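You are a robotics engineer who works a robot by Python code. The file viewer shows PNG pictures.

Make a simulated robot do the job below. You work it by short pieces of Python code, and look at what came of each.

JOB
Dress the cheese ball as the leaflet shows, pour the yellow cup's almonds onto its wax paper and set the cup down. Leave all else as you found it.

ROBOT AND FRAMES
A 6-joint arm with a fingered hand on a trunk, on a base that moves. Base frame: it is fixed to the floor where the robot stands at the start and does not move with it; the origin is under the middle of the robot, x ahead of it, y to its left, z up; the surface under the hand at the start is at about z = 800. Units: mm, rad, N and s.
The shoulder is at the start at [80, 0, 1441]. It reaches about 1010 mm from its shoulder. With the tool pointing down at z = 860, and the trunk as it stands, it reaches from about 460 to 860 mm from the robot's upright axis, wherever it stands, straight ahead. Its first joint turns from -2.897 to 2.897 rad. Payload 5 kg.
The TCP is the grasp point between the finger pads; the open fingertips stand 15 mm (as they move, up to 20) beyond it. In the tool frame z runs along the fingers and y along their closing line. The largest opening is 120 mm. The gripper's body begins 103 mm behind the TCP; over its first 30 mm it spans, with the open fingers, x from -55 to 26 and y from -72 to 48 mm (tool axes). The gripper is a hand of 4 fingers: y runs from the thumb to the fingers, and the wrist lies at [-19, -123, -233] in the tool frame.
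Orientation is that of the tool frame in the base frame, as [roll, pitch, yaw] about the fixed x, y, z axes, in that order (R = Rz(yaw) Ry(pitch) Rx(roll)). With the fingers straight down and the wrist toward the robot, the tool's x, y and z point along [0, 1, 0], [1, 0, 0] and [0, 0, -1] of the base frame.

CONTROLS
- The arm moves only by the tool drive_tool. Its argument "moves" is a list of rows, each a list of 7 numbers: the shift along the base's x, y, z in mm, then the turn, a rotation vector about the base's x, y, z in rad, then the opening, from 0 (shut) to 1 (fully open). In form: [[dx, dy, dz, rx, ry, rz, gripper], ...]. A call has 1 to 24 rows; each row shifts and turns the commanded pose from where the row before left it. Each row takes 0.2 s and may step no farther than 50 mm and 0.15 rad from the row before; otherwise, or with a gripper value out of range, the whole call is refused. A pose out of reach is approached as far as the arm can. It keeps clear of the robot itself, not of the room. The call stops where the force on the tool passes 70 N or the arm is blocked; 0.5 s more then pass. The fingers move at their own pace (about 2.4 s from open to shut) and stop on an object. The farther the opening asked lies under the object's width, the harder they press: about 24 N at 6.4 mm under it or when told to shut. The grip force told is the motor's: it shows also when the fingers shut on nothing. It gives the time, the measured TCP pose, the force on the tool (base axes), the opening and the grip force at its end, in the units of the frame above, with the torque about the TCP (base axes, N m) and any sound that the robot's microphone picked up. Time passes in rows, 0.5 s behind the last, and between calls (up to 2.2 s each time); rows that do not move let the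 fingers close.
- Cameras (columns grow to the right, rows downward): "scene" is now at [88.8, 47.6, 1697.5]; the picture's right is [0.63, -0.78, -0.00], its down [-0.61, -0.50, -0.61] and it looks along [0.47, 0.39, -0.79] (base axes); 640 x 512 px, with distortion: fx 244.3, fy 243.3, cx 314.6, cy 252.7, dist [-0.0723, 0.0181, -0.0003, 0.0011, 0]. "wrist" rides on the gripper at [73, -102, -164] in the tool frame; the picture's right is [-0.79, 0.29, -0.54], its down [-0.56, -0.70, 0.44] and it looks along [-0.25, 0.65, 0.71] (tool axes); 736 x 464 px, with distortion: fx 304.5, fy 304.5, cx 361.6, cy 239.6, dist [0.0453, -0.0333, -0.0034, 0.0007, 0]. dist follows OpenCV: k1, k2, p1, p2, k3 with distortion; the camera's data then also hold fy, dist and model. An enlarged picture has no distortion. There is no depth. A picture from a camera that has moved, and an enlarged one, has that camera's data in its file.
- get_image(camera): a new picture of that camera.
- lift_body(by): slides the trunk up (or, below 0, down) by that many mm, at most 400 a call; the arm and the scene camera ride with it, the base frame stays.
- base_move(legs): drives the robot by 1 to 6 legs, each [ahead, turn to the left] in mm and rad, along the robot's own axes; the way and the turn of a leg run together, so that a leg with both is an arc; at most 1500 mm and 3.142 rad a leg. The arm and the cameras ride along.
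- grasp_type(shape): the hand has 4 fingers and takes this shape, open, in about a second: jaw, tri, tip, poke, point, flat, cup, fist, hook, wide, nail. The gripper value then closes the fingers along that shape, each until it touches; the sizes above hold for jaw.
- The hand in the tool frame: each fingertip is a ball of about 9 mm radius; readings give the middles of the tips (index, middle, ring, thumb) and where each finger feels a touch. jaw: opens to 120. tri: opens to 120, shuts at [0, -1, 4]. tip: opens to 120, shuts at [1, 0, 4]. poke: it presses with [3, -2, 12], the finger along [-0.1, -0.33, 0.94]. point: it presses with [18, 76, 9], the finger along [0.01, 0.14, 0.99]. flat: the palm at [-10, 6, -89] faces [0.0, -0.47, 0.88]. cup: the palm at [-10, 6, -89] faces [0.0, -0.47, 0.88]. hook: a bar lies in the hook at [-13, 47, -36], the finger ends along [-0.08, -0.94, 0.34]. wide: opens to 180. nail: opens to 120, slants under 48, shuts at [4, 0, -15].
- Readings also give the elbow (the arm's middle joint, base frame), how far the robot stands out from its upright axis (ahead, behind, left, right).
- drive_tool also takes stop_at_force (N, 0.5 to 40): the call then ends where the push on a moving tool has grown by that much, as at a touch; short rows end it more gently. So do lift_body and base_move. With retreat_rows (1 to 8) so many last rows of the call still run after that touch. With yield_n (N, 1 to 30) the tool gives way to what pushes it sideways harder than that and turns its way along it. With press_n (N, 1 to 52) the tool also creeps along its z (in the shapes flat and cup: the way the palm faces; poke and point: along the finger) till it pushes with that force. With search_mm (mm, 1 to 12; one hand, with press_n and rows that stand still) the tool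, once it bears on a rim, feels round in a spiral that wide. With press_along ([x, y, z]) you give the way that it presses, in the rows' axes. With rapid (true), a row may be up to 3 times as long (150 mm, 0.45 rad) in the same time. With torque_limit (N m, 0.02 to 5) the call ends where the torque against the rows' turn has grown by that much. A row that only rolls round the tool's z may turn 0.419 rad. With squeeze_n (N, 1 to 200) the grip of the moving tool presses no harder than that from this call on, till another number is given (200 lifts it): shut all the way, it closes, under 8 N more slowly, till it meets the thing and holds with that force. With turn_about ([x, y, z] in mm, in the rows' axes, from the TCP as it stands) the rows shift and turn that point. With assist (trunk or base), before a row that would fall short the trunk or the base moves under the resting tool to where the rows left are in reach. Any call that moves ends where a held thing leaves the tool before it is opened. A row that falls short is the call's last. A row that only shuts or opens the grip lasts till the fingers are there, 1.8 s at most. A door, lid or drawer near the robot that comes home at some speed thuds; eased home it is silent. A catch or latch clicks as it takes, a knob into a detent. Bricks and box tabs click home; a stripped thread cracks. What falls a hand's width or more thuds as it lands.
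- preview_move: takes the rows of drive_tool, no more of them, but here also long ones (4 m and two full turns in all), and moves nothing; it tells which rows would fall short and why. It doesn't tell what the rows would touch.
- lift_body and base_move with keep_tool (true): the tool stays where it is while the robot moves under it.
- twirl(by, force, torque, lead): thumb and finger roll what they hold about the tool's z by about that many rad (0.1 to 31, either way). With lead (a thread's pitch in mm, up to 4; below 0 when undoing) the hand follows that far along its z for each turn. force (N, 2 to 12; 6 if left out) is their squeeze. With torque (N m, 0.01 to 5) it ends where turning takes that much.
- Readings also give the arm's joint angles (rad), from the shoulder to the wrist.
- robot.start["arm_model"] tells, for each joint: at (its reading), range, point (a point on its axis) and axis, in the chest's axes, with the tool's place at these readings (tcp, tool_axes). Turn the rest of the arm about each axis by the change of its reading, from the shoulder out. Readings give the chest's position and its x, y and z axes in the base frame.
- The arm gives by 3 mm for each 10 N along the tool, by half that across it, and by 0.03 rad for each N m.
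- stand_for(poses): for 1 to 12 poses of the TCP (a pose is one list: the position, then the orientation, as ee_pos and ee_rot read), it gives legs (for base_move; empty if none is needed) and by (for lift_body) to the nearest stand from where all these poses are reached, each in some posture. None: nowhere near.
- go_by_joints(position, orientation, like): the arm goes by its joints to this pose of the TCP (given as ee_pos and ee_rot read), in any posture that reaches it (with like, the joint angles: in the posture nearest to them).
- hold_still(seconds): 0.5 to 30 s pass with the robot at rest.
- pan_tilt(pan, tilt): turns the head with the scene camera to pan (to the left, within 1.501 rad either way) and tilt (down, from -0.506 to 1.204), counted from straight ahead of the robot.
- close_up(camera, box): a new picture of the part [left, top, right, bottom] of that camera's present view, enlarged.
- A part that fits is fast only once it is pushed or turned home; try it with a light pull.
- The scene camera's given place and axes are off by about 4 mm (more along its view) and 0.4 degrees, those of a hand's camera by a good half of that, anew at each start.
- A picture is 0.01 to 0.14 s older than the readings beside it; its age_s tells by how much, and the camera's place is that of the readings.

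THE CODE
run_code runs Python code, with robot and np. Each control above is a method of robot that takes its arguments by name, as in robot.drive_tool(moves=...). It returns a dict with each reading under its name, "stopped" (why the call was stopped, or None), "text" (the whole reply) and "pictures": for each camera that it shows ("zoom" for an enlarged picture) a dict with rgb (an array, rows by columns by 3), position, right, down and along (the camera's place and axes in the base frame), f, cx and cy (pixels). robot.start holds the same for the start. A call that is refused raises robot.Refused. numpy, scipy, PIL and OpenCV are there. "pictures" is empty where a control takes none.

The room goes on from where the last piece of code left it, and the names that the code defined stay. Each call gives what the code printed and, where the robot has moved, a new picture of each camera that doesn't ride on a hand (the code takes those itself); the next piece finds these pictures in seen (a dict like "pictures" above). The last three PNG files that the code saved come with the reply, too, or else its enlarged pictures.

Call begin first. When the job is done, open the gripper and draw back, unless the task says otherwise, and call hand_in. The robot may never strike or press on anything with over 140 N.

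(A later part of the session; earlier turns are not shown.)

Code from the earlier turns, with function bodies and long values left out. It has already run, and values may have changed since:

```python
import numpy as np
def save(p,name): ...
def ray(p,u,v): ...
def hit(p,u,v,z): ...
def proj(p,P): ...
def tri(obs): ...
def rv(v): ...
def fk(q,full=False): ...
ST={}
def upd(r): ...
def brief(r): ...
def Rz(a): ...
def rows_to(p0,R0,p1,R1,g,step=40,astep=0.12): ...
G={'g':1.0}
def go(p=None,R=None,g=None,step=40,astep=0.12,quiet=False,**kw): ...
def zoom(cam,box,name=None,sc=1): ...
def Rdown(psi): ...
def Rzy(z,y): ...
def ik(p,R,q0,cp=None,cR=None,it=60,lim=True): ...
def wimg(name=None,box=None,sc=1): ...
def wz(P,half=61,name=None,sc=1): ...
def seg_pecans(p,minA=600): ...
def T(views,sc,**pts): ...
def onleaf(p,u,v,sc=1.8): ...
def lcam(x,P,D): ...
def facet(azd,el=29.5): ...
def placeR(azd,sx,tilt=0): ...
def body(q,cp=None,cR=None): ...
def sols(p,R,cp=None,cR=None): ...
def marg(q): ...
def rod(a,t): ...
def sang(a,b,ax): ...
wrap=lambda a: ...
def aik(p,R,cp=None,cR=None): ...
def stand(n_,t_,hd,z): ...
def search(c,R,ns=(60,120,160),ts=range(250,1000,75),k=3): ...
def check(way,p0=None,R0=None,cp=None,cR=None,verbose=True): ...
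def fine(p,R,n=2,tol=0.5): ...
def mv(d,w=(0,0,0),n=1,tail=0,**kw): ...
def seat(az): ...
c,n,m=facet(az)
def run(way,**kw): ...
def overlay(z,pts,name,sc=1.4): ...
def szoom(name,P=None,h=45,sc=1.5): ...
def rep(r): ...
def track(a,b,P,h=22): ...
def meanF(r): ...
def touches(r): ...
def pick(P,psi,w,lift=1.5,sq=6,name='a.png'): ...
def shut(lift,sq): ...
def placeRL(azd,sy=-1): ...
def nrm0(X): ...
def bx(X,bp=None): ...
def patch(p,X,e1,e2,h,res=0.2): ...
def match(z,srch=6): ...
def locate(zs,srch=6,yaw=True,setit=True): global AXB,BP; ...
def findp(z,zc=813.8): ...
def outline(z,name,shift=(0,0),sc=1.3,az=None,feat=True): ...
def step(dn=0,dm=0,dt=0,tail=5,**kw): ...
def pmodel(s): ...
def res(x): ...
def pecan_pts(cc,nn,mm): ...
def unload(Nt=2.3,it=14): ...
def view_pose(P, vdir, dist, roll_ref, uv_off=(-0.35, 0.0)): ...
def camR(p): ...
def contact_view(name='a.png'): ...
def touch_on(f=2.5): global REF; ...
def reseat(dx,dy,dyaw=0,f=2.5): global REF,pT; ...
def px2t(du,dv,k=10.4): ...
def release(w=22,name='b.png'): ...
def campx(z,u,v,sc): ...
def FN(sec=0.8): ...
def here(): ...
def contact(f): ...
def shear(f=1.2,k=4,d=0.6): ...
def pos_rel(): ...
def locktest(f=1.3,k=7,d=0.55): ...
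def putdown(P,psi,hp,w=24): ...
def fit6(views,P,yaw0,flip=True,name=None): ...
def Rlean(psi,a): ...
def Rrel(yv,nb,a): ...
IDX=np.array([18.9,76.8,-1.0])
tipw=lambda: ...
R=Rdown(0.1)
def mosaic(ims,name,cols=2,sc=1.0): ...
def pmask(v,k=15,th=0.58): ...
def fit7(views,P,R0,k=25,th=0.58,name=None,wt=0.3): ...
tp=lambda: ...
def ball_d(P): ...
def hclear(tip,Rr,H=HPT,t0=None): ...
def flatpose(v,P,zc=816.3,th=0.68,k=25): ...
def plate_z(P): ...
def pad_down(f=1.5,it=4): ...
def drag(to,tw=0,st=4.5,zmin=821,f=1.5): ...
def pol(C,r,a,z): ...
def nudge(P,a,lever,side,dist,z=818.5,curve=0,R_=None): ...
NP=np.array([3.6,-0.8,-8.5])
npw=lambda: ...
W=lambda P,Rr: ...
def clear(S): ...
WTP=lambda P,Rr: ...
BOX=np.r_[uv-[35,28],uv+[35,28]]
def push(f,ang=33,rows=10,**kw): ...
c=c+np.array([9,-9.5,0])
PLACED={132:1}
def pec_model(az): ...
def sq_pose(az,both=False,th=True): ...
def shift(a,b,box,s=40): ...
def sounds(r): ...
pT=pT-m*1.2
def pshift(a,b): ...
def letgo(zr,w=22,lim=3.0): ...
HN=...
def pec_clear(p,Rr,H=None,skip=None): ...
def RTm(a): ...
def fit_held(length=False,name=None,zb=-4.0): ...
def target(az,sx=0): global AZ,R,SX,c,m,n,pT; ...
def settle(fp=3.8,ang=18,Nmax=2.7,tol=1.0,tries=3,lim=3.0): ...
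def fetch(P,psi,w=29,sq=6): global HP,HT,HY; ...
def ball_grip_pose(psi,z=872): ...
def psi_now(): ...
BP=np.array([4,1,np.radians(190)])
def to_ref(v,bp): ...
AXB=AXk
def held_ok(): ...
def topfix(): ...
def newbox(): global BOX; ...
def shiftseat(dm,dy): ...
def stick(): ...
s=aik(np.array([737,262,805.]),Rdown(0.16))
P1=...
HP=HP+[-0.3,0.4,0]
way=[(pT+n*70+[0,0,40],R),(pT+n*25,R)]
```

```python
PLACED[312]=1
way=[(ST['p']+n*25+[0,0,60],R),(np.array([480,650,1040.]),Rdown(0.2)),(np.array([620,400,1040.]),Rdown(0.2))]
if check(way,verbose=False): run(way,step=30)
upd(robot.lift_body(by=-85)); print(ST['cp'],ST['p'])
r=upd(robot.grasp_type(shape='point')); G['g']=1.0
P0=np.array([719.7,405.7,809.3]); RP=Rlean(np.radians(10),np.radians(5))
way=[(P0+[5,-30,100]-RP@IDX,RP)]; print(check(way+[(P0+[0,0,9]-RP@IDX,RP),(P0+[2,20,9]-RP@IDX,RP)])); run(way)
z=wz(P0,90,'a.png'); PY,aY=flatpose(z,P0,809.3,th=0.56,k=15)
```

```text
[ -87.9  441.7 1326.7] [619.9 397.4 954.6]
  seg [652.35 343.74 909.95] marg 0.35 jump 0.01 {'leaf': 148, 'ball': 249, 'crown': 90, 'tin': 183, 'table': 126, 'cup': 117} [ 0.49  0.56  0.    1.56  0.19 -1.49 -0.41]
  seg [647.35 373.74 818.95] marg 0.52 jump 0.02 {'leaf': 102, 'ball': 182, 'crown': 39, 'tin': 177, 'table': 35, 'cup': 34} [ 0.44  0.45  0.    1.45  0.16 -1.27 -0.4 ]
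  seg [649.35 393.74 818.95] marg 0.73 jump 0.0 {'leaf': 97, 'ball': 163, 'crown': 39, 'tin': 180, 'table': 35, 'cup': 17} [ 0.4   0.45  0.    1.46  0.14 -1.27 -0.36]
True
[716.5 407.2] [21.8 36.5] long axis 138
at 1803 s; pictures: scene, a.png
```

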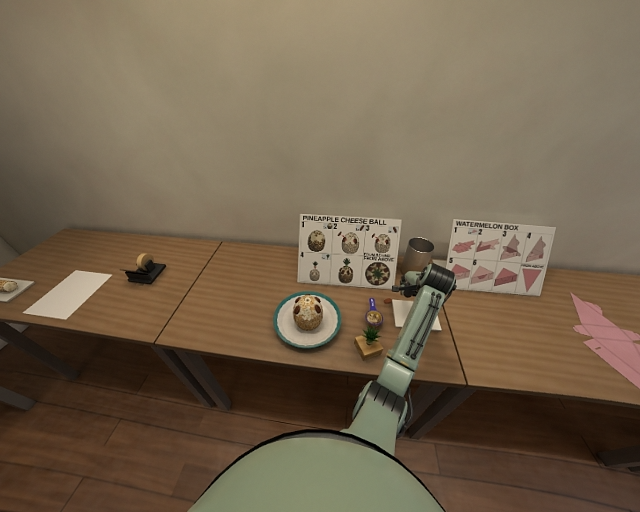

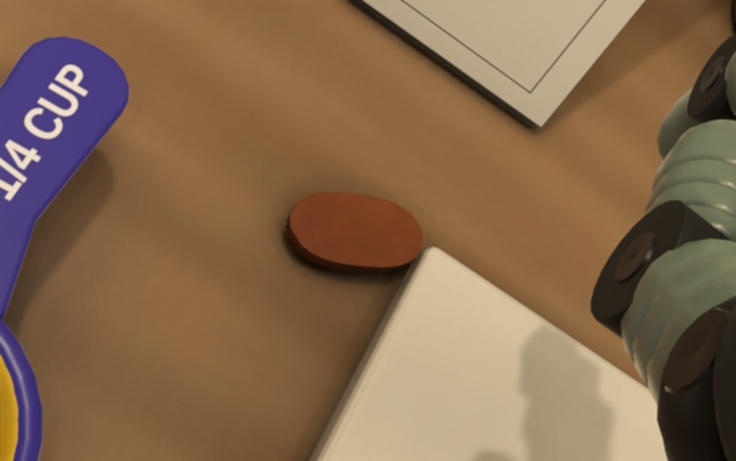

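```python
t0=np.array([715.5,405,818.3])
run([(t0+[0,0,30]-RP@IDX,RP)],step=25); mv(t0+[0,0,9]-tipw(),n=4,tail=2,stop_at_force=3); mv(t0+[0,0,4]-tipw(),n=2,tail=2,stop_at_force=2); print(tipw())
if pad_down(): ok=drag([719,425],np.radians(-15),zmin=814); print(ok)
mv([0,0,4],n=2); mv([0,0,40],n=3)
go(ST['p']+[5,-40,50],quiet=True); P0=np.array([721,426,809.3]); z=wz(P0,90,'a.png'); PY,aY=flatpose(z,P0,809.3,th=0.56,k=15)
```

```text
[717.15 405.46 822.87]
  down [717.25 405.26 818.87] [-0.15  0.04  0.17] []
  down [716.98 407.01 817.69] [0.29 0.12 1.44] ['touch: [[21.5, 78.2, 7.1], -, -, -]']
  drag [717.22 409.91 816.86] [ 0.5 -0.8  0.4] ['touch: [[18.7, 75.2, 9.2], -, -, -]'] 
  drag [718.08 411.97 818.04] [0.5 0.1 1.5] ['touch: [[19.2, 74.6, 7.4], -, -, -]'] 
  drag [716.65 416.26 817.09] [0.3 0.5 1.6] ['touch: [[19.5, 76.9, 6.2], -, -, -]'] 
  drag [718.12 418.2  818.36] [-1.6  0.   1.1] ['touch: [[18.9, 75.7, 7.6], -, -, -]'] 
  drag [719.02 423.99 816.54] [-0.2 -0.6  1.8] ['touch: [[19.3, 74.4, 8.0], -, -, -]'] 
True
[717.1 425.4] [21.4 36.4] long axis 129
at 1819 s; pictures: scene, a.png
```

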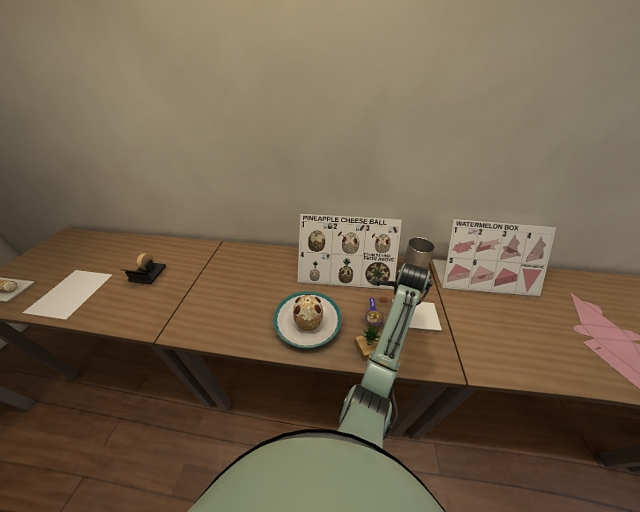

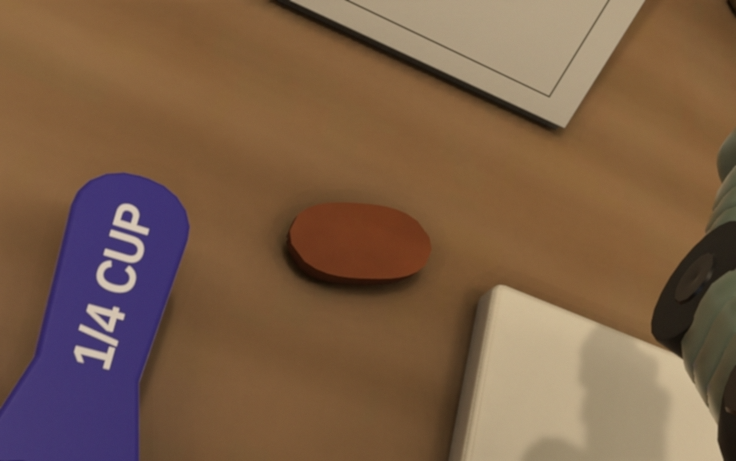

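```python
go(ST['p']+[20,0,40],quiet=True); r=upd(robot.grasp_type(shape='nail')); G['g']=27/120; mv([0,0,0],tail=3)
PY=np.array([718,425,809.3]); RA=Rlean(np.radians(36),np.radians(4)); t0=np.array([718,425,803.])
S=np.c_[t0+(HN[:,:3]-NP)@RA.T,HN[:,3]]; print(clear(S))
way=[W(t0+[-10,-10,130],RA),W(t0+[0,0,45],RA)]; ok=check(way+[W(t0,RA)]); print(ok)
run(way,step=25); z=wz(PY,70); P2,a2=flatpose(z,PY,809.3,th=0.56,k=15); t0[:2]=(t0[:2]+P2[:2])/2
r=mv(t0+[0,0,18]-npw(),n=5,tail=2,stop_at_force=2.5); print(npw(),r['stopped'],touches(r))
if not r['stopped']:
    r=mv(t0+[0,0,5]-npw(),n=4,tail=2,stop_at_force=2.5); print(npw(),r['stopped'],touches(r))
if not r['stopped']:
    for k in range(3):
        upd(robot.drive_tool(moves=[[0,0,0,0,0,0,G['g']]]*8,press_n=1.8,press_along=[0,0,-1])); r=upd(robot.hold_still(seconds=0.6))
        print(npw(),meanF(r),touches(r))
        if meanF(r)[2]>1: break
wz(PY,61,'a.png')
```

```text
{'leaf': 23, 'ball': 195, 'crown': 61, 'tin': 134, 'table': 0, 'cup': 42}
  seg [711.11 412.09 924.77] marg 0.46 jump 0.05 {'leaf': 91, 'ball': 237, 'crown': 121, 'tin': 150, 'table': 141, 'cup': 117} [ 0.44  0.76  0.    1.22  0.42 -1.48 -0.78]
  seg [721.11 422.09 839.77] marg 0.53 jump 0.02 {'leaf': 39, 'ball': 210, 'crown': 91, 'tin': 129, 'table': 56, 'cup': 53} [ 0.42  0.74  0.    1.01  0.43 -1.26 -0.86]
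  seg [721.11 422.09 794.77] marg 0.75 jump 0.01 {'leaf': 18, 'ball': 195, 'crown': 61, 'tin': 129, 'table': 11, 'cup': 35} [ 0.42  0.74  0.    0.88  0.45 -1.14 -0.92]
True
[718.6 428.5] [23.  33.1] long axis 132
[720.63 425.25 822.03] None []
[716.43 427.25 808.53] None []
[718.04 426.85 803.13] [ 0.58 -0.13  1.65] ['touch: [[8.3, 18.1, -6.1], -, -, -]']
at 1832 s; pictures: scene, a.png
```

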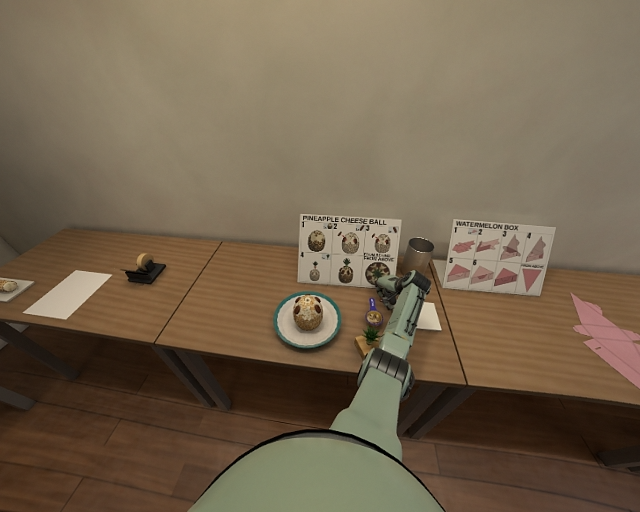

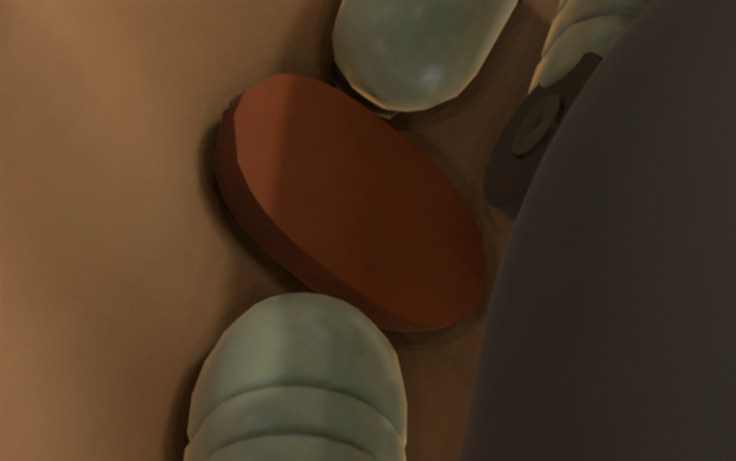

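```python
G['g']=0; r=upd(robot.drive_tool(moves=[[0,0,0,0,0,0,0]]*6,squeeze_n=4,press_n=1.5,press_along=[0,0,-1])); print(npw(),r['opening'],r['grip_force'],touches(r))
r=mv([0,0,10],n=3,tail=1); r=upd(robot.hold_still(seconds=2)); print(r['opening'],r['grip_force'],touches(r)); z0=wz(npw(),50)
cp=ST['cp'].copy(); cp[2]=1298
for P in ([705,320,821.3],[712,330,821.3]):
    Rr=Rlean(np.radians(-17),np.radians(56)); s=aik(WTP(P,Rr)[0],Rr,cp,ST['cR']); print(P,(s[0],clear(body(s[0],cp,ST['cR']))) if s else None)
if 9<r['opening']<19:
    RB=Rlean(np.radians(-18),np.radians(4)); PB=np.array([708,325,812.])
    way=[W([716,420,850],RA),W([710,350,855],Rlean(0.1,0.07)),W(PB+[0,0,25],RB)]
    if check(way): print(run(way,step=12,astep=0.05))
    r=mv([0,0,-16],n=4,tail=1,stop_at_force=2); print(npw(),r['stopped'])
    for k in range(4):
        upd(robot.drive_tool(moves=[[0,0,0,0,0,0,0]]*8,press_n=1.0,press_along=[0,0,-1])); r=upd(robot.hold_still(seconds=0.6)); print(npw(),meanF(r),touches(r))
        if meanF(r)[2]>0.6: break
    upd(robot.drive_tool(moves=[[0,0,0,0,0,0,0]]*5,squeeze_n=1.5)); G['g']=26/120; mv([0,0,0],tail=2); mv([0,0,15],n=3); mv([0,0,110],n=4)
    r=upd(robot.grasp_type(shape='tip')); G['g']=29/120; r=upd(robot.drive_tool(moves=[[0,0,0,0,0,0,G['g']]]*2,squeeze_n=4))
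    go(np.array([690,315,930.]),Rdown(-0.3),quiet=True); P0=np.array([708,325,821.3]); zb=wz(P0,61); PY,aY=flatpose(zb,P0,821.3,k=15); mosaic([z0,zb],'a.png',2,0.9)
```

```text
[717.12 427.22 802.94] 14.4 3.9 ['touch: [[5.5, 6.7, -15.1], -, -, [2.5, -11.7, -14.7]]']
14.5 4.2 ['touch: [[4.7, 7.5, -15.8], -, -, [4.3, -12.0, -14.2]]']
[705, 320, 821.3] (array([ 0.13,  0.81,  0.  ,  0.64, -1.12, -1.23,  0.34]), {'leaf': 40, 'ball': 85, 'crown': 50, 'tin': 109, 'table': 25, 'cup': 23})
[712, 330, 821.3] (array([ 0.12,  0.87,  0.  ,  0.54, -1.14, -1.22,  0.39]), {'leaf': 29, 'ball': 82, 'crown': 61, 'tin': 105, 'table': 25, 'cup': 25})
  seg [719.11 417.09 841.77] marg 0.74 jump 0.01 {'leaf': 22, 'ball': 194, 'crown': 65, 'tin': 128, 'table': 19, 'cup': 37} [ 0.43  0.73  0.    1.02  0.43 -1.27 -0.86]
  seg [711.21 345.92 846.77] marg 0.74 jump 0.04 {'leaf': 43, 'ball': 215, 'crown': 92, 'tin': 113, 'table': 58, 'cup': 58} [ 0.45  0.65  0.    1.2   0.14 -1.21 -0.34]
  seg [707.47 320.77 828.77] marg 0.79 jump 0.03 {'leaf': 70, 'ball': 219, 'crown': 86, 'tin': 115, 'table': 45, 'cup': 80} [ 0.41  0.62  0.    1.19 -0.15 -1.18  0.13]
True
[703.84 325.98 819.5 ] None
[705.92 323.99 817.4 ] [ 0.08 -0.22 -0.13] ['touch: [[5.4, 7.1, -15.0], -, -, [2.9, -11.6, -14.1]]']
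[705.12 323.49 814.9 ] [0.3  0.24 0.88] ['touch: [[5.1, 7.7, -14.8], -, -, [3.9, -12.4, -13.6]]']
[703.1 323.8] [21.3 35.6] long axis 75
at 1859 s; pictures: scene, a.png
```

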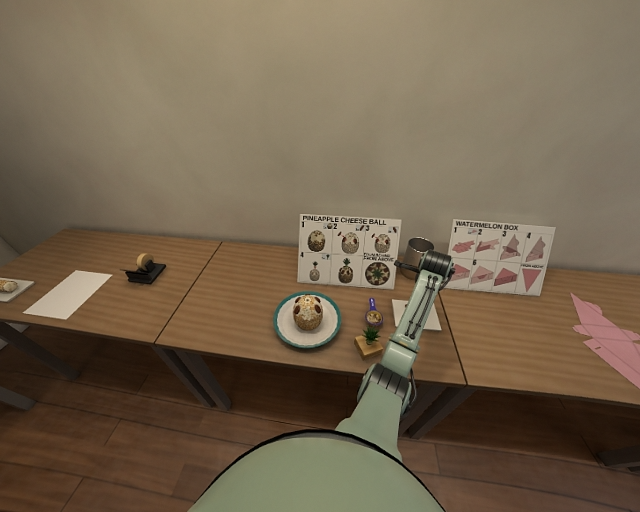

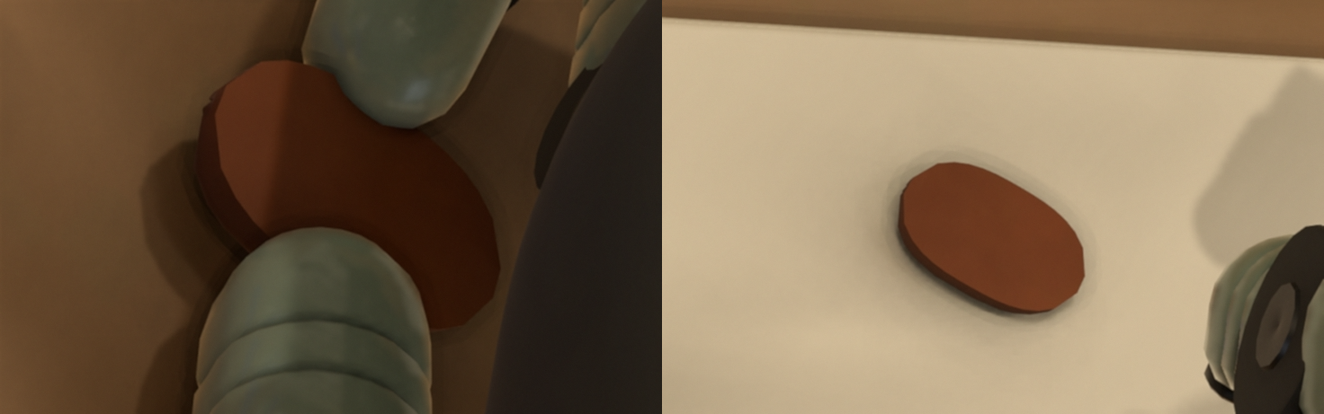

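```python
go(ST['p']+[0,0,30],quiet=True); upd(robot.lift_body(by=-30)); print(ST['cp'])
PY=np.array([703.2,323.6,821.3]); RA=Rlean(np.radians(-15),np.radians(57))
way=[WTP(PY+[0,0,110],Rlean(np.radians(-15),np.radians(35))),WTP(PY+[0,0,70],RA),WTP(PY+[0,0,25],RA)]
if check(way+[WTP(PY,RA)]):
    print(run(way,step=25,astep=0.1)); t0=PY+0.5*np.array([0.26,0.97,0])
    r=mv(t0+[0,0,12]-tp(),n=4,tail=2,stop_at_force=2.5); print(tp(),r['stopped'],touches(r))
    r=mv(t0+[0,0,4]-tp(),n=3,tail=2,stop_at_force=2.5); print(tp(),r['stopped'],touches(r))
    for k in range(3):
        upd(robot.drive_tool(moves=[[0,0,0,0,0,0,G['g']]]*8,press_n=1.5,press_along=[0,0,-1])); r=upd(robot.hold_still(seconds=0.6))
        print(tp(),meanF(r),touches(r))
        if meanF(r)[2]>0.9: break
    G['g']=0; r=upd(robot.drive_tool(moves=[[0,0,0,0,0,0,0]]*6,squeeze_n=4,press_n=1.5,press_along=[0,0,-1])); print(tp(),r['opening'],r['grip_force'],touches(r))
    r=mv([0,0,10],n=4,tail=1); r=upd(robot.hold_still(seconds=2)); print(r['opening'],r['grip_force'],touches(r))
    a=wz(tp(),61); s=szoom(None,PY,h=22); mosaic([a,s],'a.png',2,1)
```

```text
[ -88.   442.  1299.5]
  seg [703.94 326.37 935.4 ] marg 0.5 jump 0.04 {'leaf': 109, 'ball': 188, 'crown': 107, 'tin': 132, 'table': 145, 'cup': 132} [ 0.22  0.74  0.    1.28 -0.66 -1.45 -0.05]
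  seg [704.29 327.65 894.02] marg 0.56 jump 0.03 {'leaf': 71, 'ball': 110, 'crown': 76, 'tin': 115, 'table': 95, 'cup': 67} [ 0.12  0.75  0.    0.96 -1.06 -1.32  0.09]
  seg [704.29 327.65 849.02] marg 0.69 jump 0.01 {'leaf': 50, 'ball': 86, 'crown': 55, 'tin': 113, 'table': 50, 'cup': 36} [ 0.12  0.76  0.    0.81 -1.1  -1.26  0.22]
  seg [704.29 327.65 824.02] marg 0.66 jump 0.01 {'leaf': 38, 'ball': 76, 'crown': 45, 'tin': 113, 'table': 25, 'cup': 27} [ 0.12  0.78  0.    0.7  -1.12 -1.21  0.3 ]
True
[702.42 323.55 832.27] None []
[705.59 324.26 825.58] None []
[704.89 324.95 820.78] [-0.36  0.03  2.31] ['touch: [[3.6, 25.3, 16.1], -, -, -]']
[703.29 325.35 822.88] 10.8 3.2 ['touch: [[2.4, 12.1, 8.3], -, -, [2.2, -10.3, 4.7]]']
10.9 2.7 ['touch: [[1.2, 10.0, 4.9], -, -, [2.4, -10.2, 5.3]]']
at 1875 s; pictures: scene, a.png
```

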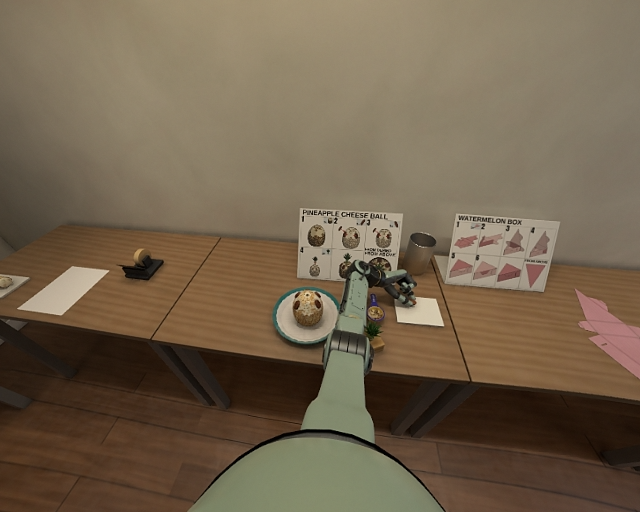

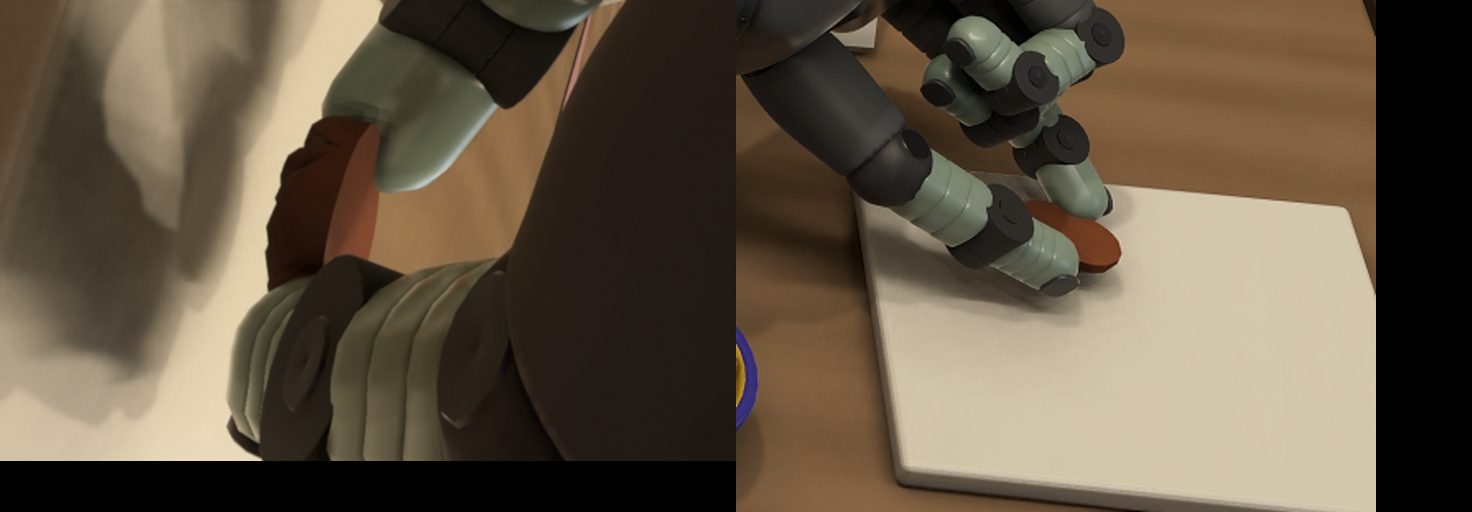

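```python
way=[WTP([703,324,848],RA)]+[WTP([703-10*k/8,324-20*k/8,850],Rlean(np.radians(-15-8*k/8),np.radians(57-117*k/8))) for k in range(1,9)]
RB=way[-1][1]
ok=check(way,verbose=False); print(ok,check([WTP([693,304,832],RB)],*way[-1]))
if ok:
    print(run(way,step=15,astep=0.06)); r=ST['r']; print(tp(),r['opening'],touches(r))
    r=mv([0,0,836-tp()[2]],n=5,tail=2,stop_at_force=1.5); print(tp(),r['stopped'],touches(r))
    if not r['stopped']: r=mv([0,0,832-tp()[2]],n=3,tail=3,stop_at_force=1.5); print(tp(),r['stopped'],touches(r),meanF(r))
    a=wz(tp(),61); s=szoom(None,tp(),h=25); mosaic([a,s],'a.png',2,1)
```

```text
seg [691.31 300.01 834.5 ] marg 0.93 jump 0.0 {'leaf': 161, 'ball': 339, 'crown': 154, 'tin': 170, 'table': 13, 'cup': 108} [ 0.79  0.57  0.    0.98  1.1  -1.05 -0.1 ]
True True
True
[696.49 303.9  850.43] 10.9 ['touch: [[2.1, 8.7, 5.4], -, -, [2.7, -9.9, 4.3]]']
[695.99 304.4  836.12] None ['touch: [[2.1, 9.6, 4.8], -, -, [2.8, -9.2, 5.6]]']
[695.09 303.9  831.52] None ['touch: [[2.7, 8.7, 4.9], -, [-47.1, 24.5, -36.4], [2.1, -10.3, 5.0]]'] [-0.07 -0.33  0.06]
at 1891 s; pictures: scene, a.png
```

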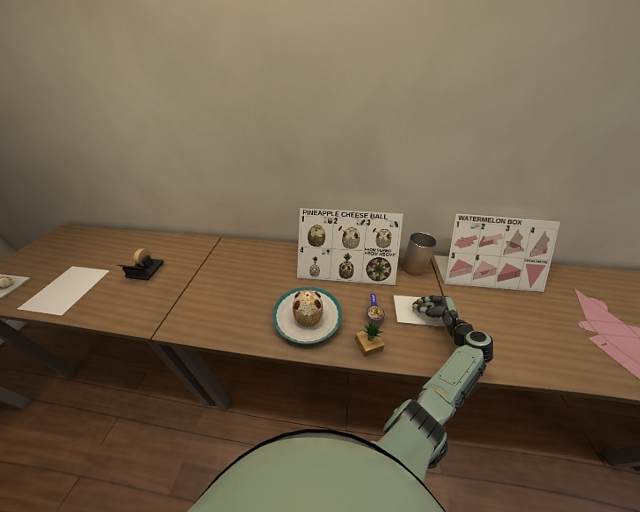

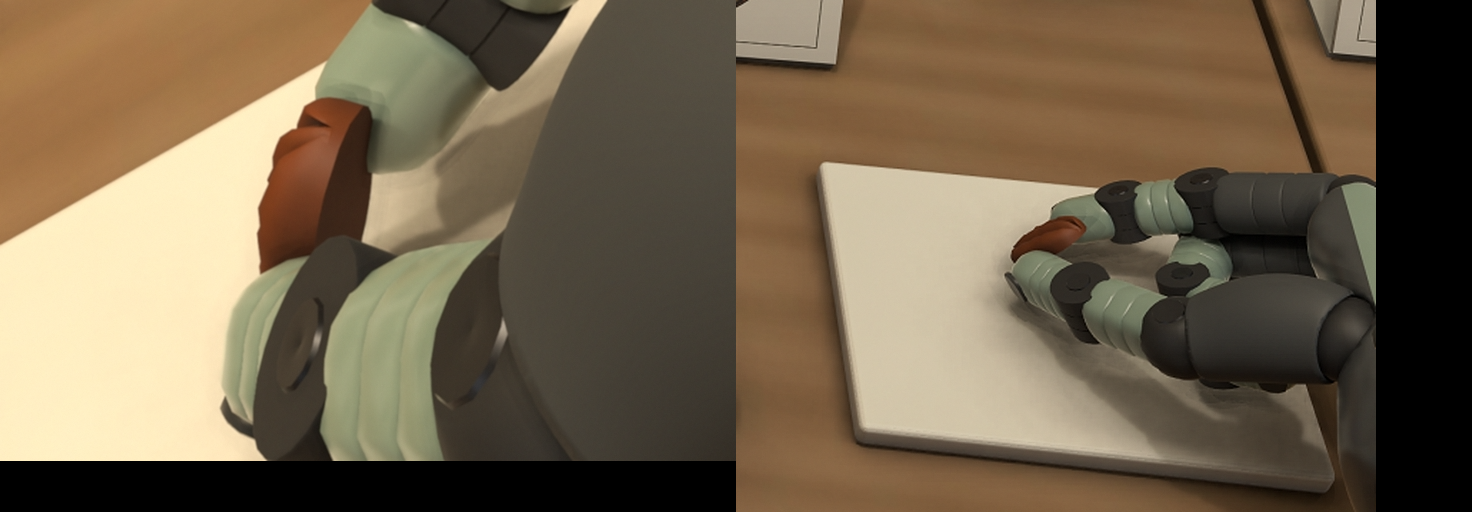

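```python
mv([0,0,0.8],tail=1)
r=upd(robot.drive_tool(moves=[[0,0,0,0,0,0,0]]*6,squeeze_n=1.2)); print(r['opening'],touches(r)); s0=szoom(None,tp(),h=25)
G['g']=25/120; r=mv([0,0,0],tail=3); print(r['opening'],touches(r),meanF(r),sounds(r))
s=szoom(None,tp(),h=25)
mv([0,0,40],n=4); run([WTP([700,305,900],Rlean(-0.35,-0.5)),(np.array([680,285,930.]),Rdown(-0.2))],step=25)
zb=wz(np.array([695,300,812]),100); mosaic([s0,s,zb],'a.png',2,0.9)
```

```text
12.9 ['touch: [[0.9, 8.7, 5.1], -, -, [2.3, -11.0, 4.9]]']
24.3 [] [ 0.04 -0.04  0.12] []
at 1899 s; pictures: scene, a.png
```

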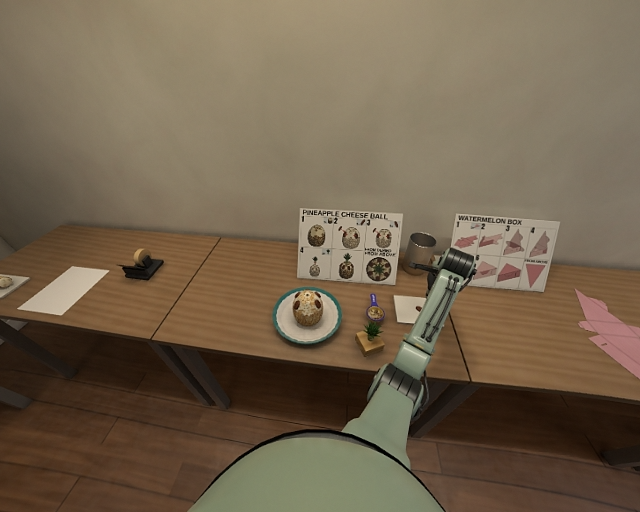

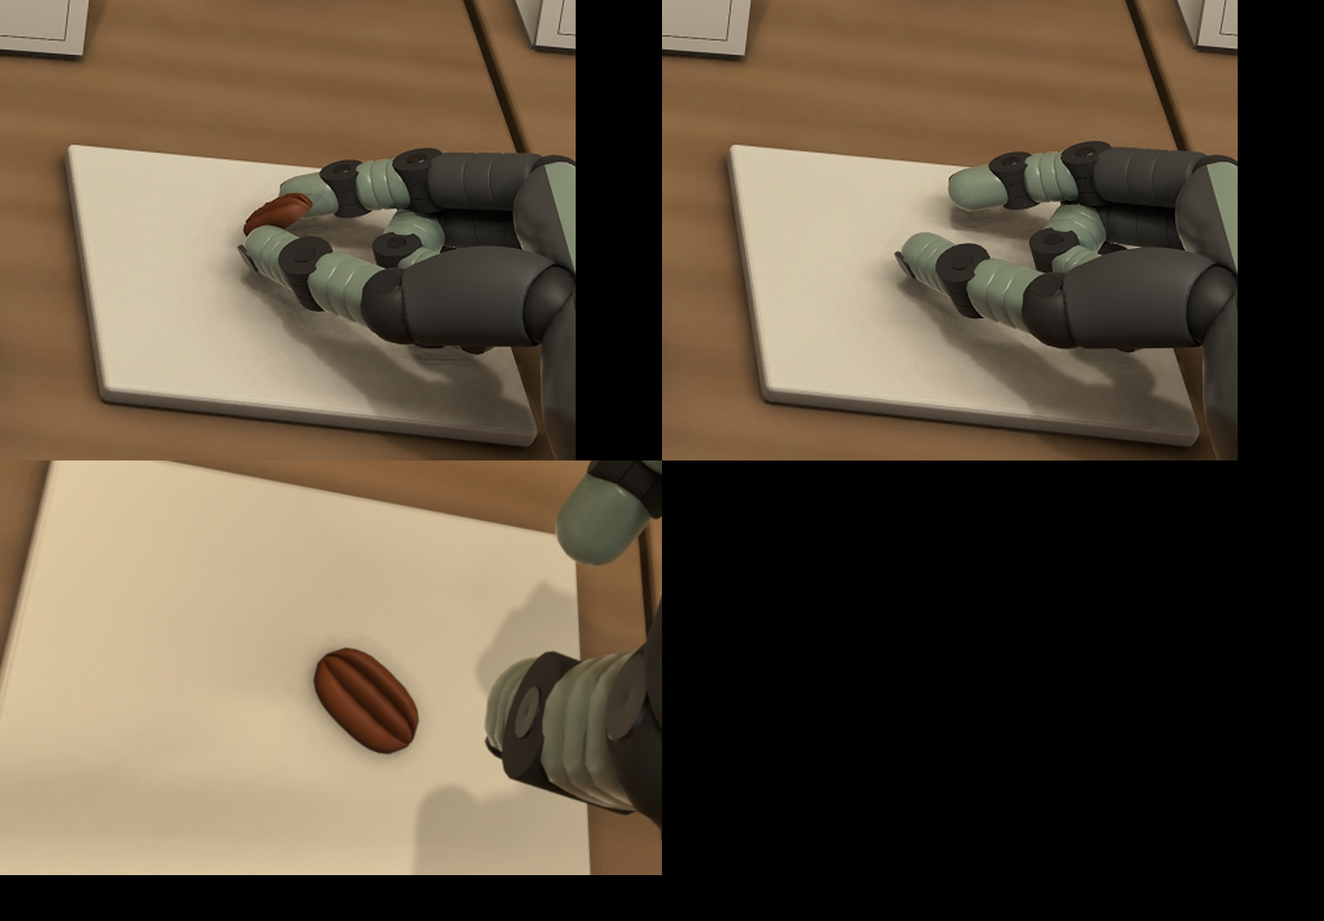

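```python
r=upd(robot.grasp_type(shape='nail')); G['g']=29/120; mv([0,0,0],tail=3)
P0=np.array([692,298,813.8]); P1,a1_=flatpose(zb,P0,813.8,th=0.62,k=11)
go(P1+[-12,-20,75],Rdown(np.radians(a1_-90)),quiet=True); z=wz(P1,70,'b.png'); P1,a1_=flatpose(z,P1,813.8,th=0.62,k=15)
hy=fetch(P1+[0,0.5,0],a1_-90)
if held_ok():
    go(np.array([690,310,880.]),step=20,quiet=True); upd(robot.lift_body(by=112)); print(ST['cp'],ST['r']['opening'])
    HP=HP+[-0.3,0.4,0]; topfix(); target(12,1); print(pec_clear(pT,R)); newbox()
    way=[(pT+n*65+[0,0,50],R),(pT+n*25,R)]; print(check(way+[(pT,R)]))
```

```text
[689.  287.1] [21.3 35.1] long axis 65
[687.5 286.2] [21.6 35.7] long axis 66
pre [  0.72   0.53 -13.9 ] None 28.6 []
down [687.8 282.8 805.7] [-0.31 -0.04  1.09] ['touch: [[7.3, 17.8, -6.4], -, -, -]'] [[4.1, 24.3, -14.1], [-11.6, -3.5, -54.8], [-33.8, -8.2, -65.1], [3.0, -25.1, -17.0]]
raised [689.  283.  807.7] [-0.6, -0.7, 1.3]
shut [689.1 282.9 807.9] [0.04 0.11 0.5 ] 11.1 6.4 ['touch: [[0.5, 5.3, -6.5], -, -, [-0.8, -11.7, -6.8]]'] [[5.0, 12.7, -13.9], [-12.0, -4.1, -67.1], [-32.7, -6.8, -75.8], [3.4, -19.8, -16.1]]
11.0 5.6 ['touch: [[0.5, 5.7, -6.8], -, -, [-0.8, -11.1, -8.0]]']
held [ 4.95 -3.47] yaw -4.4 res px 1.4
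[ -87.8  441.  1413.2] 9.7
ball [ 2.99 -3.8 ] yaw deg 188.5 n 32 ['hole', 'H', 'I', 'M1', 'M3', 'M4', 'M5', 'M6', 'M7', 'M12', 'M13', 'b0', 'b1', 'b2', 'b3', 'b4', 'b5', 'b6', 'b7', 'b8', 'b10', 'b11', 'b12', 'b13', 'b16', 'b17', 'b18', 'b19', 'b20', 'b22', 'b24', 'b25'] med res 0.09
9.8
11.4
  seg [432.93 644.77 982.13] marg 0.18 jump 0.18 {'leaf': 306, 'ball': 107, 'crown': 132, 'tin': 487, 'table': 159, 'cup': 242} [-0.6  -0.16  0.    2.08 -1.04 -1.4   2.37]
  seg [465.54 656.97 912.44] marg 0.47 jump 0.02 {'leaf': 306, 'ball': 41, 'crown': 102, 'tin': 508, 'table': 89, 'cup': 194} [-0.55 -0.11  0.    1.82 -1.06 -1.26  2.53]
  seg [485.91 664.6  900.13] marg 0.45 jump 0.01 {'leaf': 281, 'ball': 20, 'crown': 100, 'tin': 494, 'table': 77, 'cup': 180} [-0.53 -0.06  0.    1.74 -1.07 -1.22  2.55]
True
at 1924 s; pictures: scene, b.png, a.png, c.png
```

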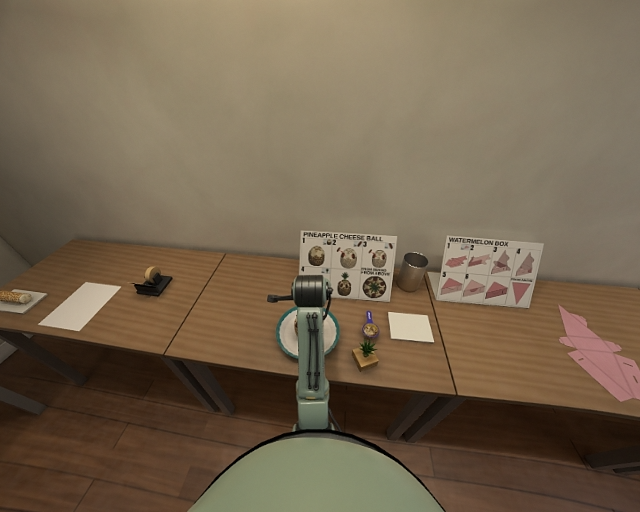

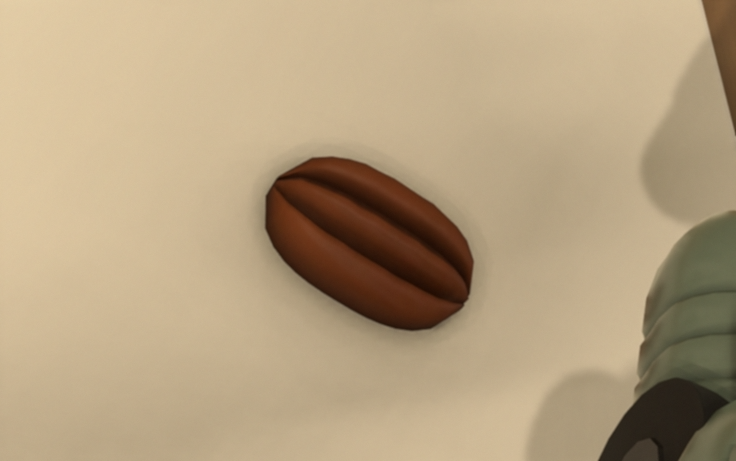

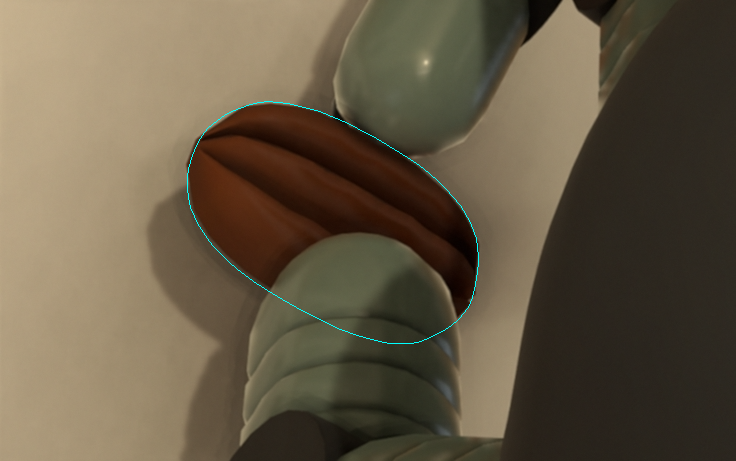

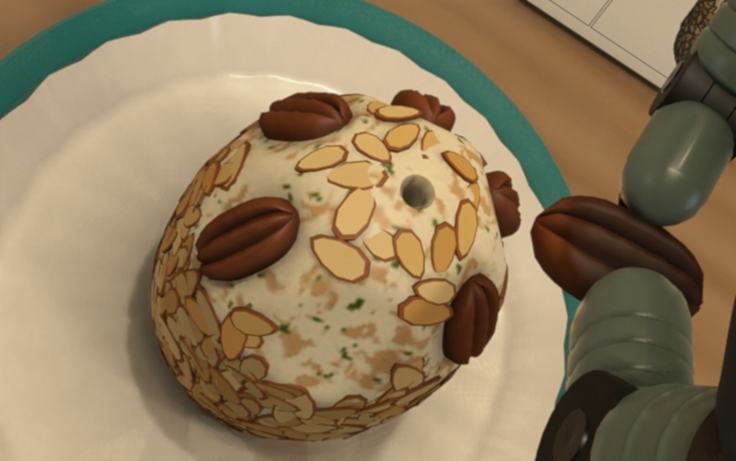

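```python
print(run(way,step=20,astep=0.08)); print(ST['r']['opening'])
touch_on(2.5); print(here(),FN())
contact_view('a.png'); szoom('b.png',c,h=25)
```

```text
True
9.8
t 1931.6 stop None tool-off [-1.71 -1.2  -4.91] Ftool [0.32 0.97 0.89] open 9.8 gf 5.9
    touch: [[-0.9, 6.6, -6.2], -, -, [-2.5, -12.1, -6.9]]
t 1934.3 stop None tool-off [-0.38 -0.12 -1.83] Ftool [ 0.79  0.47 -2.49] open 10.0 gf 6.3
    mean force: [-1.42, -0.74, 2.32]
    touch: [[-0.5, 6.9, -6.7], -, -, [-1.4, -11.6, -7.2]]
[ 1.83 -0.38  0.13] [ 2.63  1.23 -0.14]
matched 14 shift px [-3.91 -0.75] px/mm 6.94
at 1935 s; pictures: scene, a.png, b.png
```

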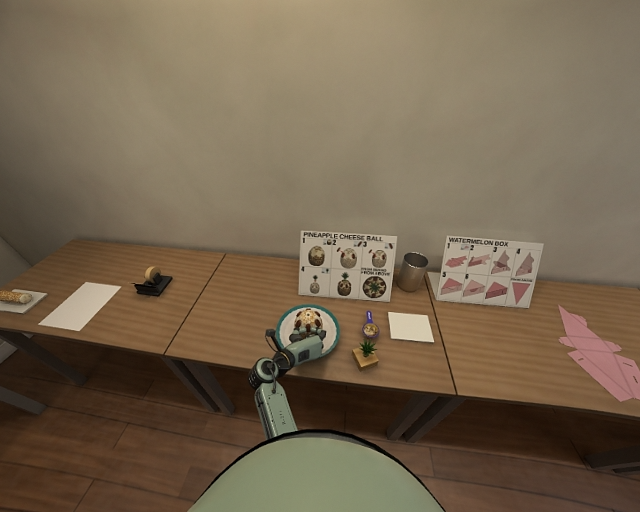

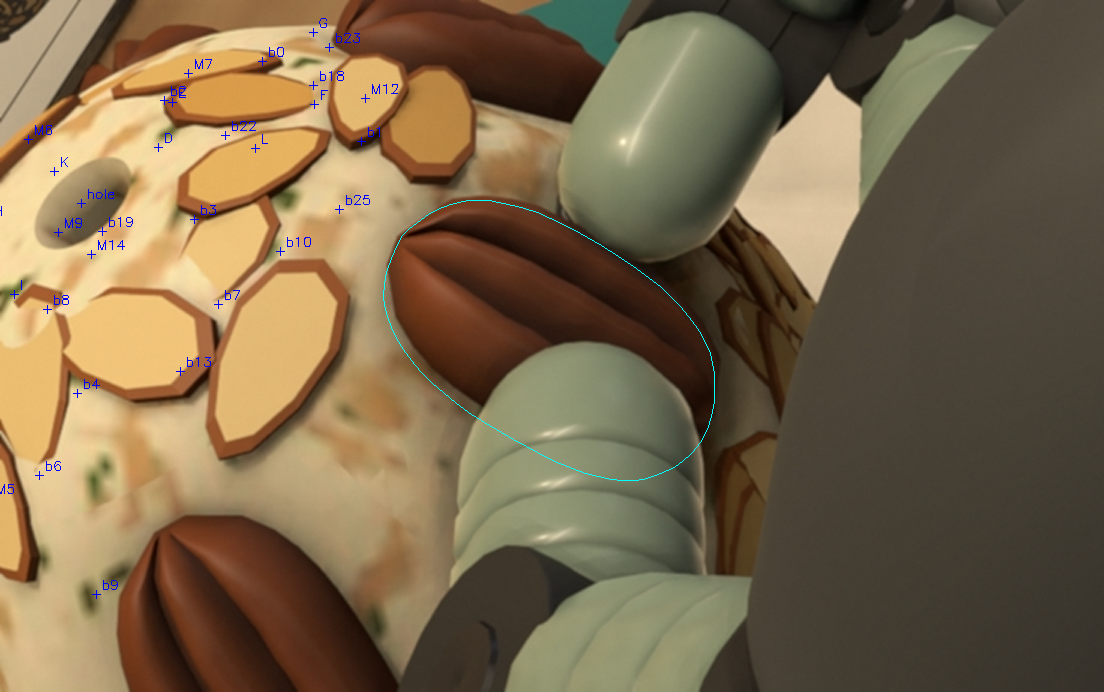

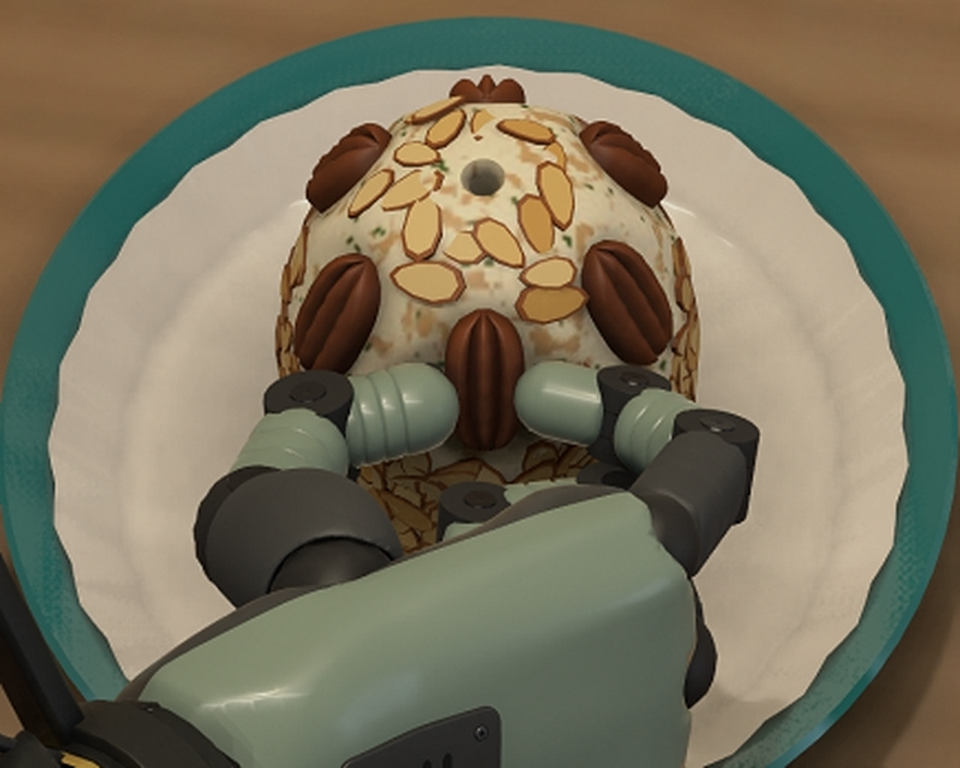

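```python
BBOX=(20,80,200,300); ok=stick()
```

```text
f 3.8 at [ 1.72 -0.31  0.19] N 2.8 T 1.5 side 0.0 open 10.1 5.5 ball px [0, 0, 1.0] ['touch: [[-0.9, 6.6, -7.2], -, -, [-2.4, -11.8, -7.5]]'] None []
   lock? [ 1.75 -0.45  0.23] [ 1.59  2.37 -0.29] ratio 1.5 10.1
lock True
f 3.8 at [ 0.28 -0.53  0.4 ] N 4.4 T 0.8 side -0.2 open 10.4 6.0 ball px [0, -2, 0.99] ['touch: [[0.4, 6.2, -6.5], -, -, [-2.5, -12.0, -6.7]]'] None []
     F [4.58 0.36 0.16] slip [-0.  0.] ball [0. 0.] 1.0 1.0
     F [ 3.3   1.26 -0.19] slip [ 1.8 -0.2] ball [-3.3  1.9] 0.99 0.98
     F [ 1.93  2.47 -0.45] slip [ 1.8 -0.2] ball [-4.1  1.8] 0.99 0.99
     F [ 1.61  2.64 -0.01] slip [ 1.8 -0.2] ball [-4.1  1.8] 0.99 0.99
     F [ 1.64 -0.53 -0.01] slip [0. 0.] ball [-0.1  0.7] 1.0 1.0
matched 13 shift px [-2.43  6.77] px/mm 6.95
True
  sq 4 10.2 4.1 N 1.9 T -0.5 side -0.2 slip [ 1.5 -0.6] [-5.2 -2.1]
  sq 2.2 10.6 2.1 N 1.2 T 0.2 side -0.0 slip [-0.1 -0.3] [2.2 0.2]
  sq 1 12.0 0.7 N 0.7 T 0.1 side 0.1 slip [-0.  0.] [ 1.9 -1. ]
  open 22.7 [] slip [ 1.  -0.4] 0.99
True
at 1960 s; pictures: scene, b.png, a.png, c.png
```

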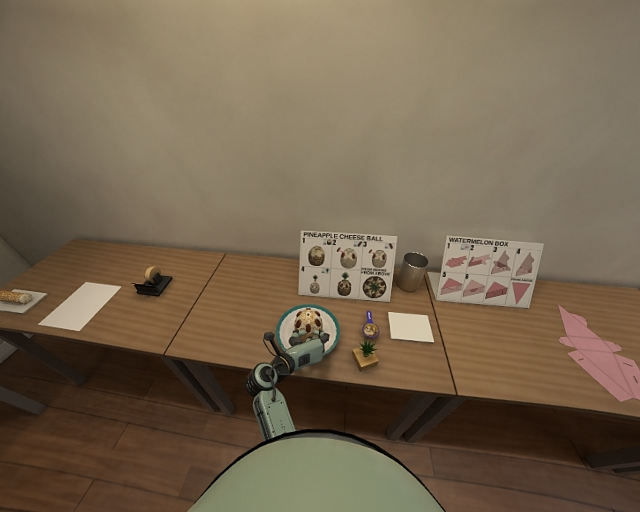

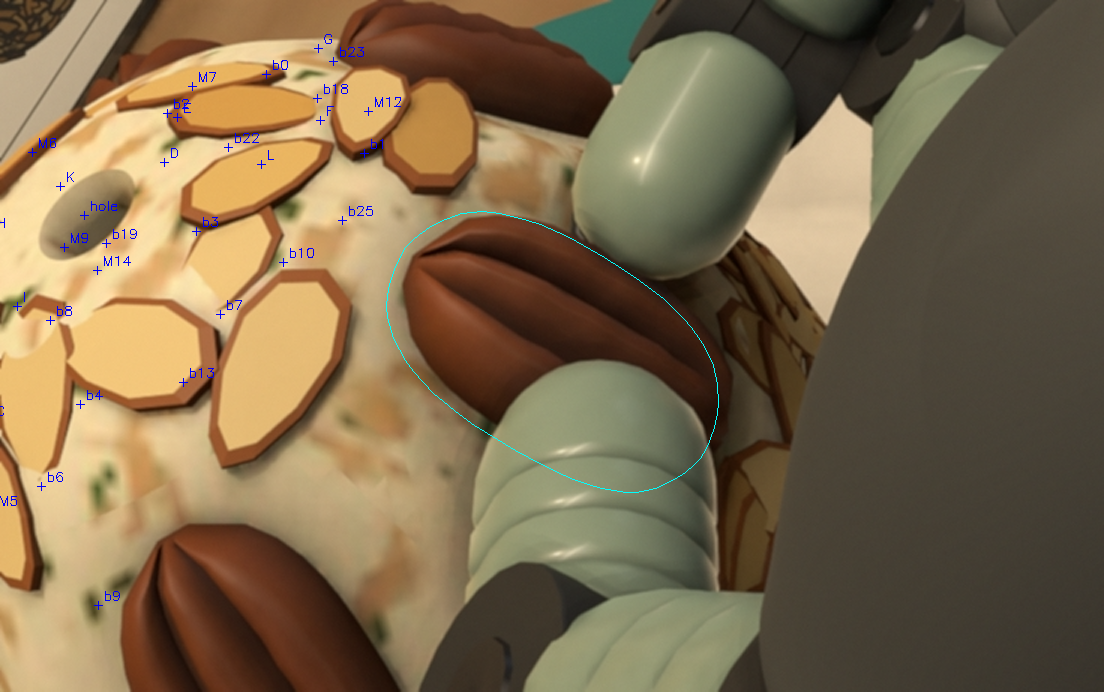

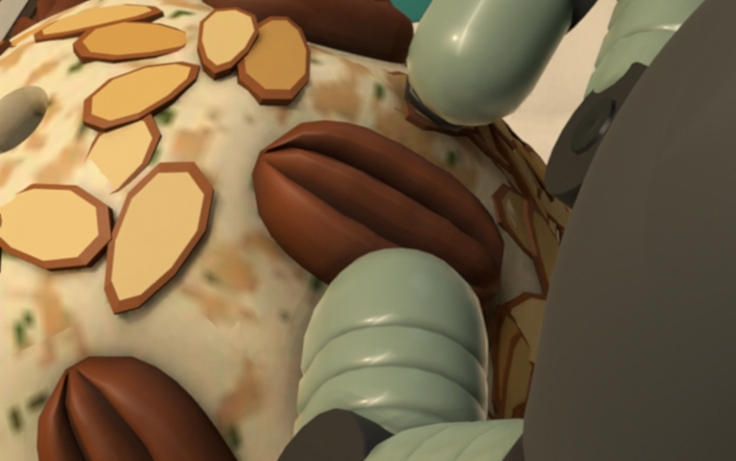

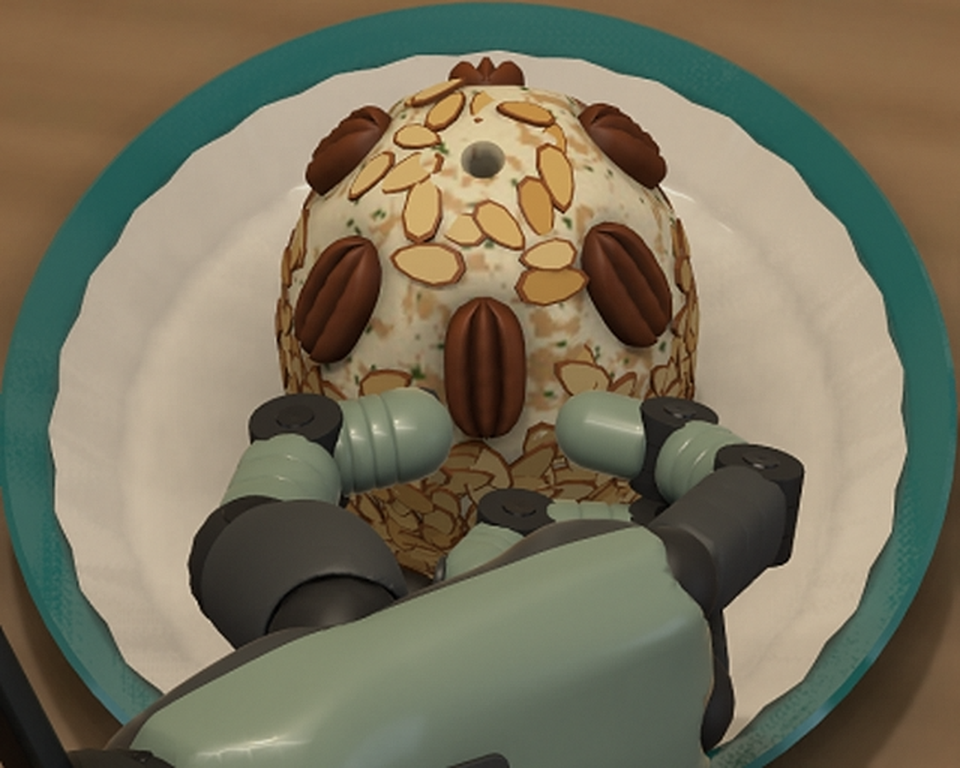

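```python
PLACED[12]=1
print(ST['p'], ST['q'], BP, AXB)
import inspect
```

```text
[460.8 654.9 925.5] [-0.55 -0.13  0.    1.88 -1.05 -1.28  2.5 ] [ 2.99 -3.8   3.29] [519.31 680.17]
at 1960 s; pictures: none, as the robot has not moved
```

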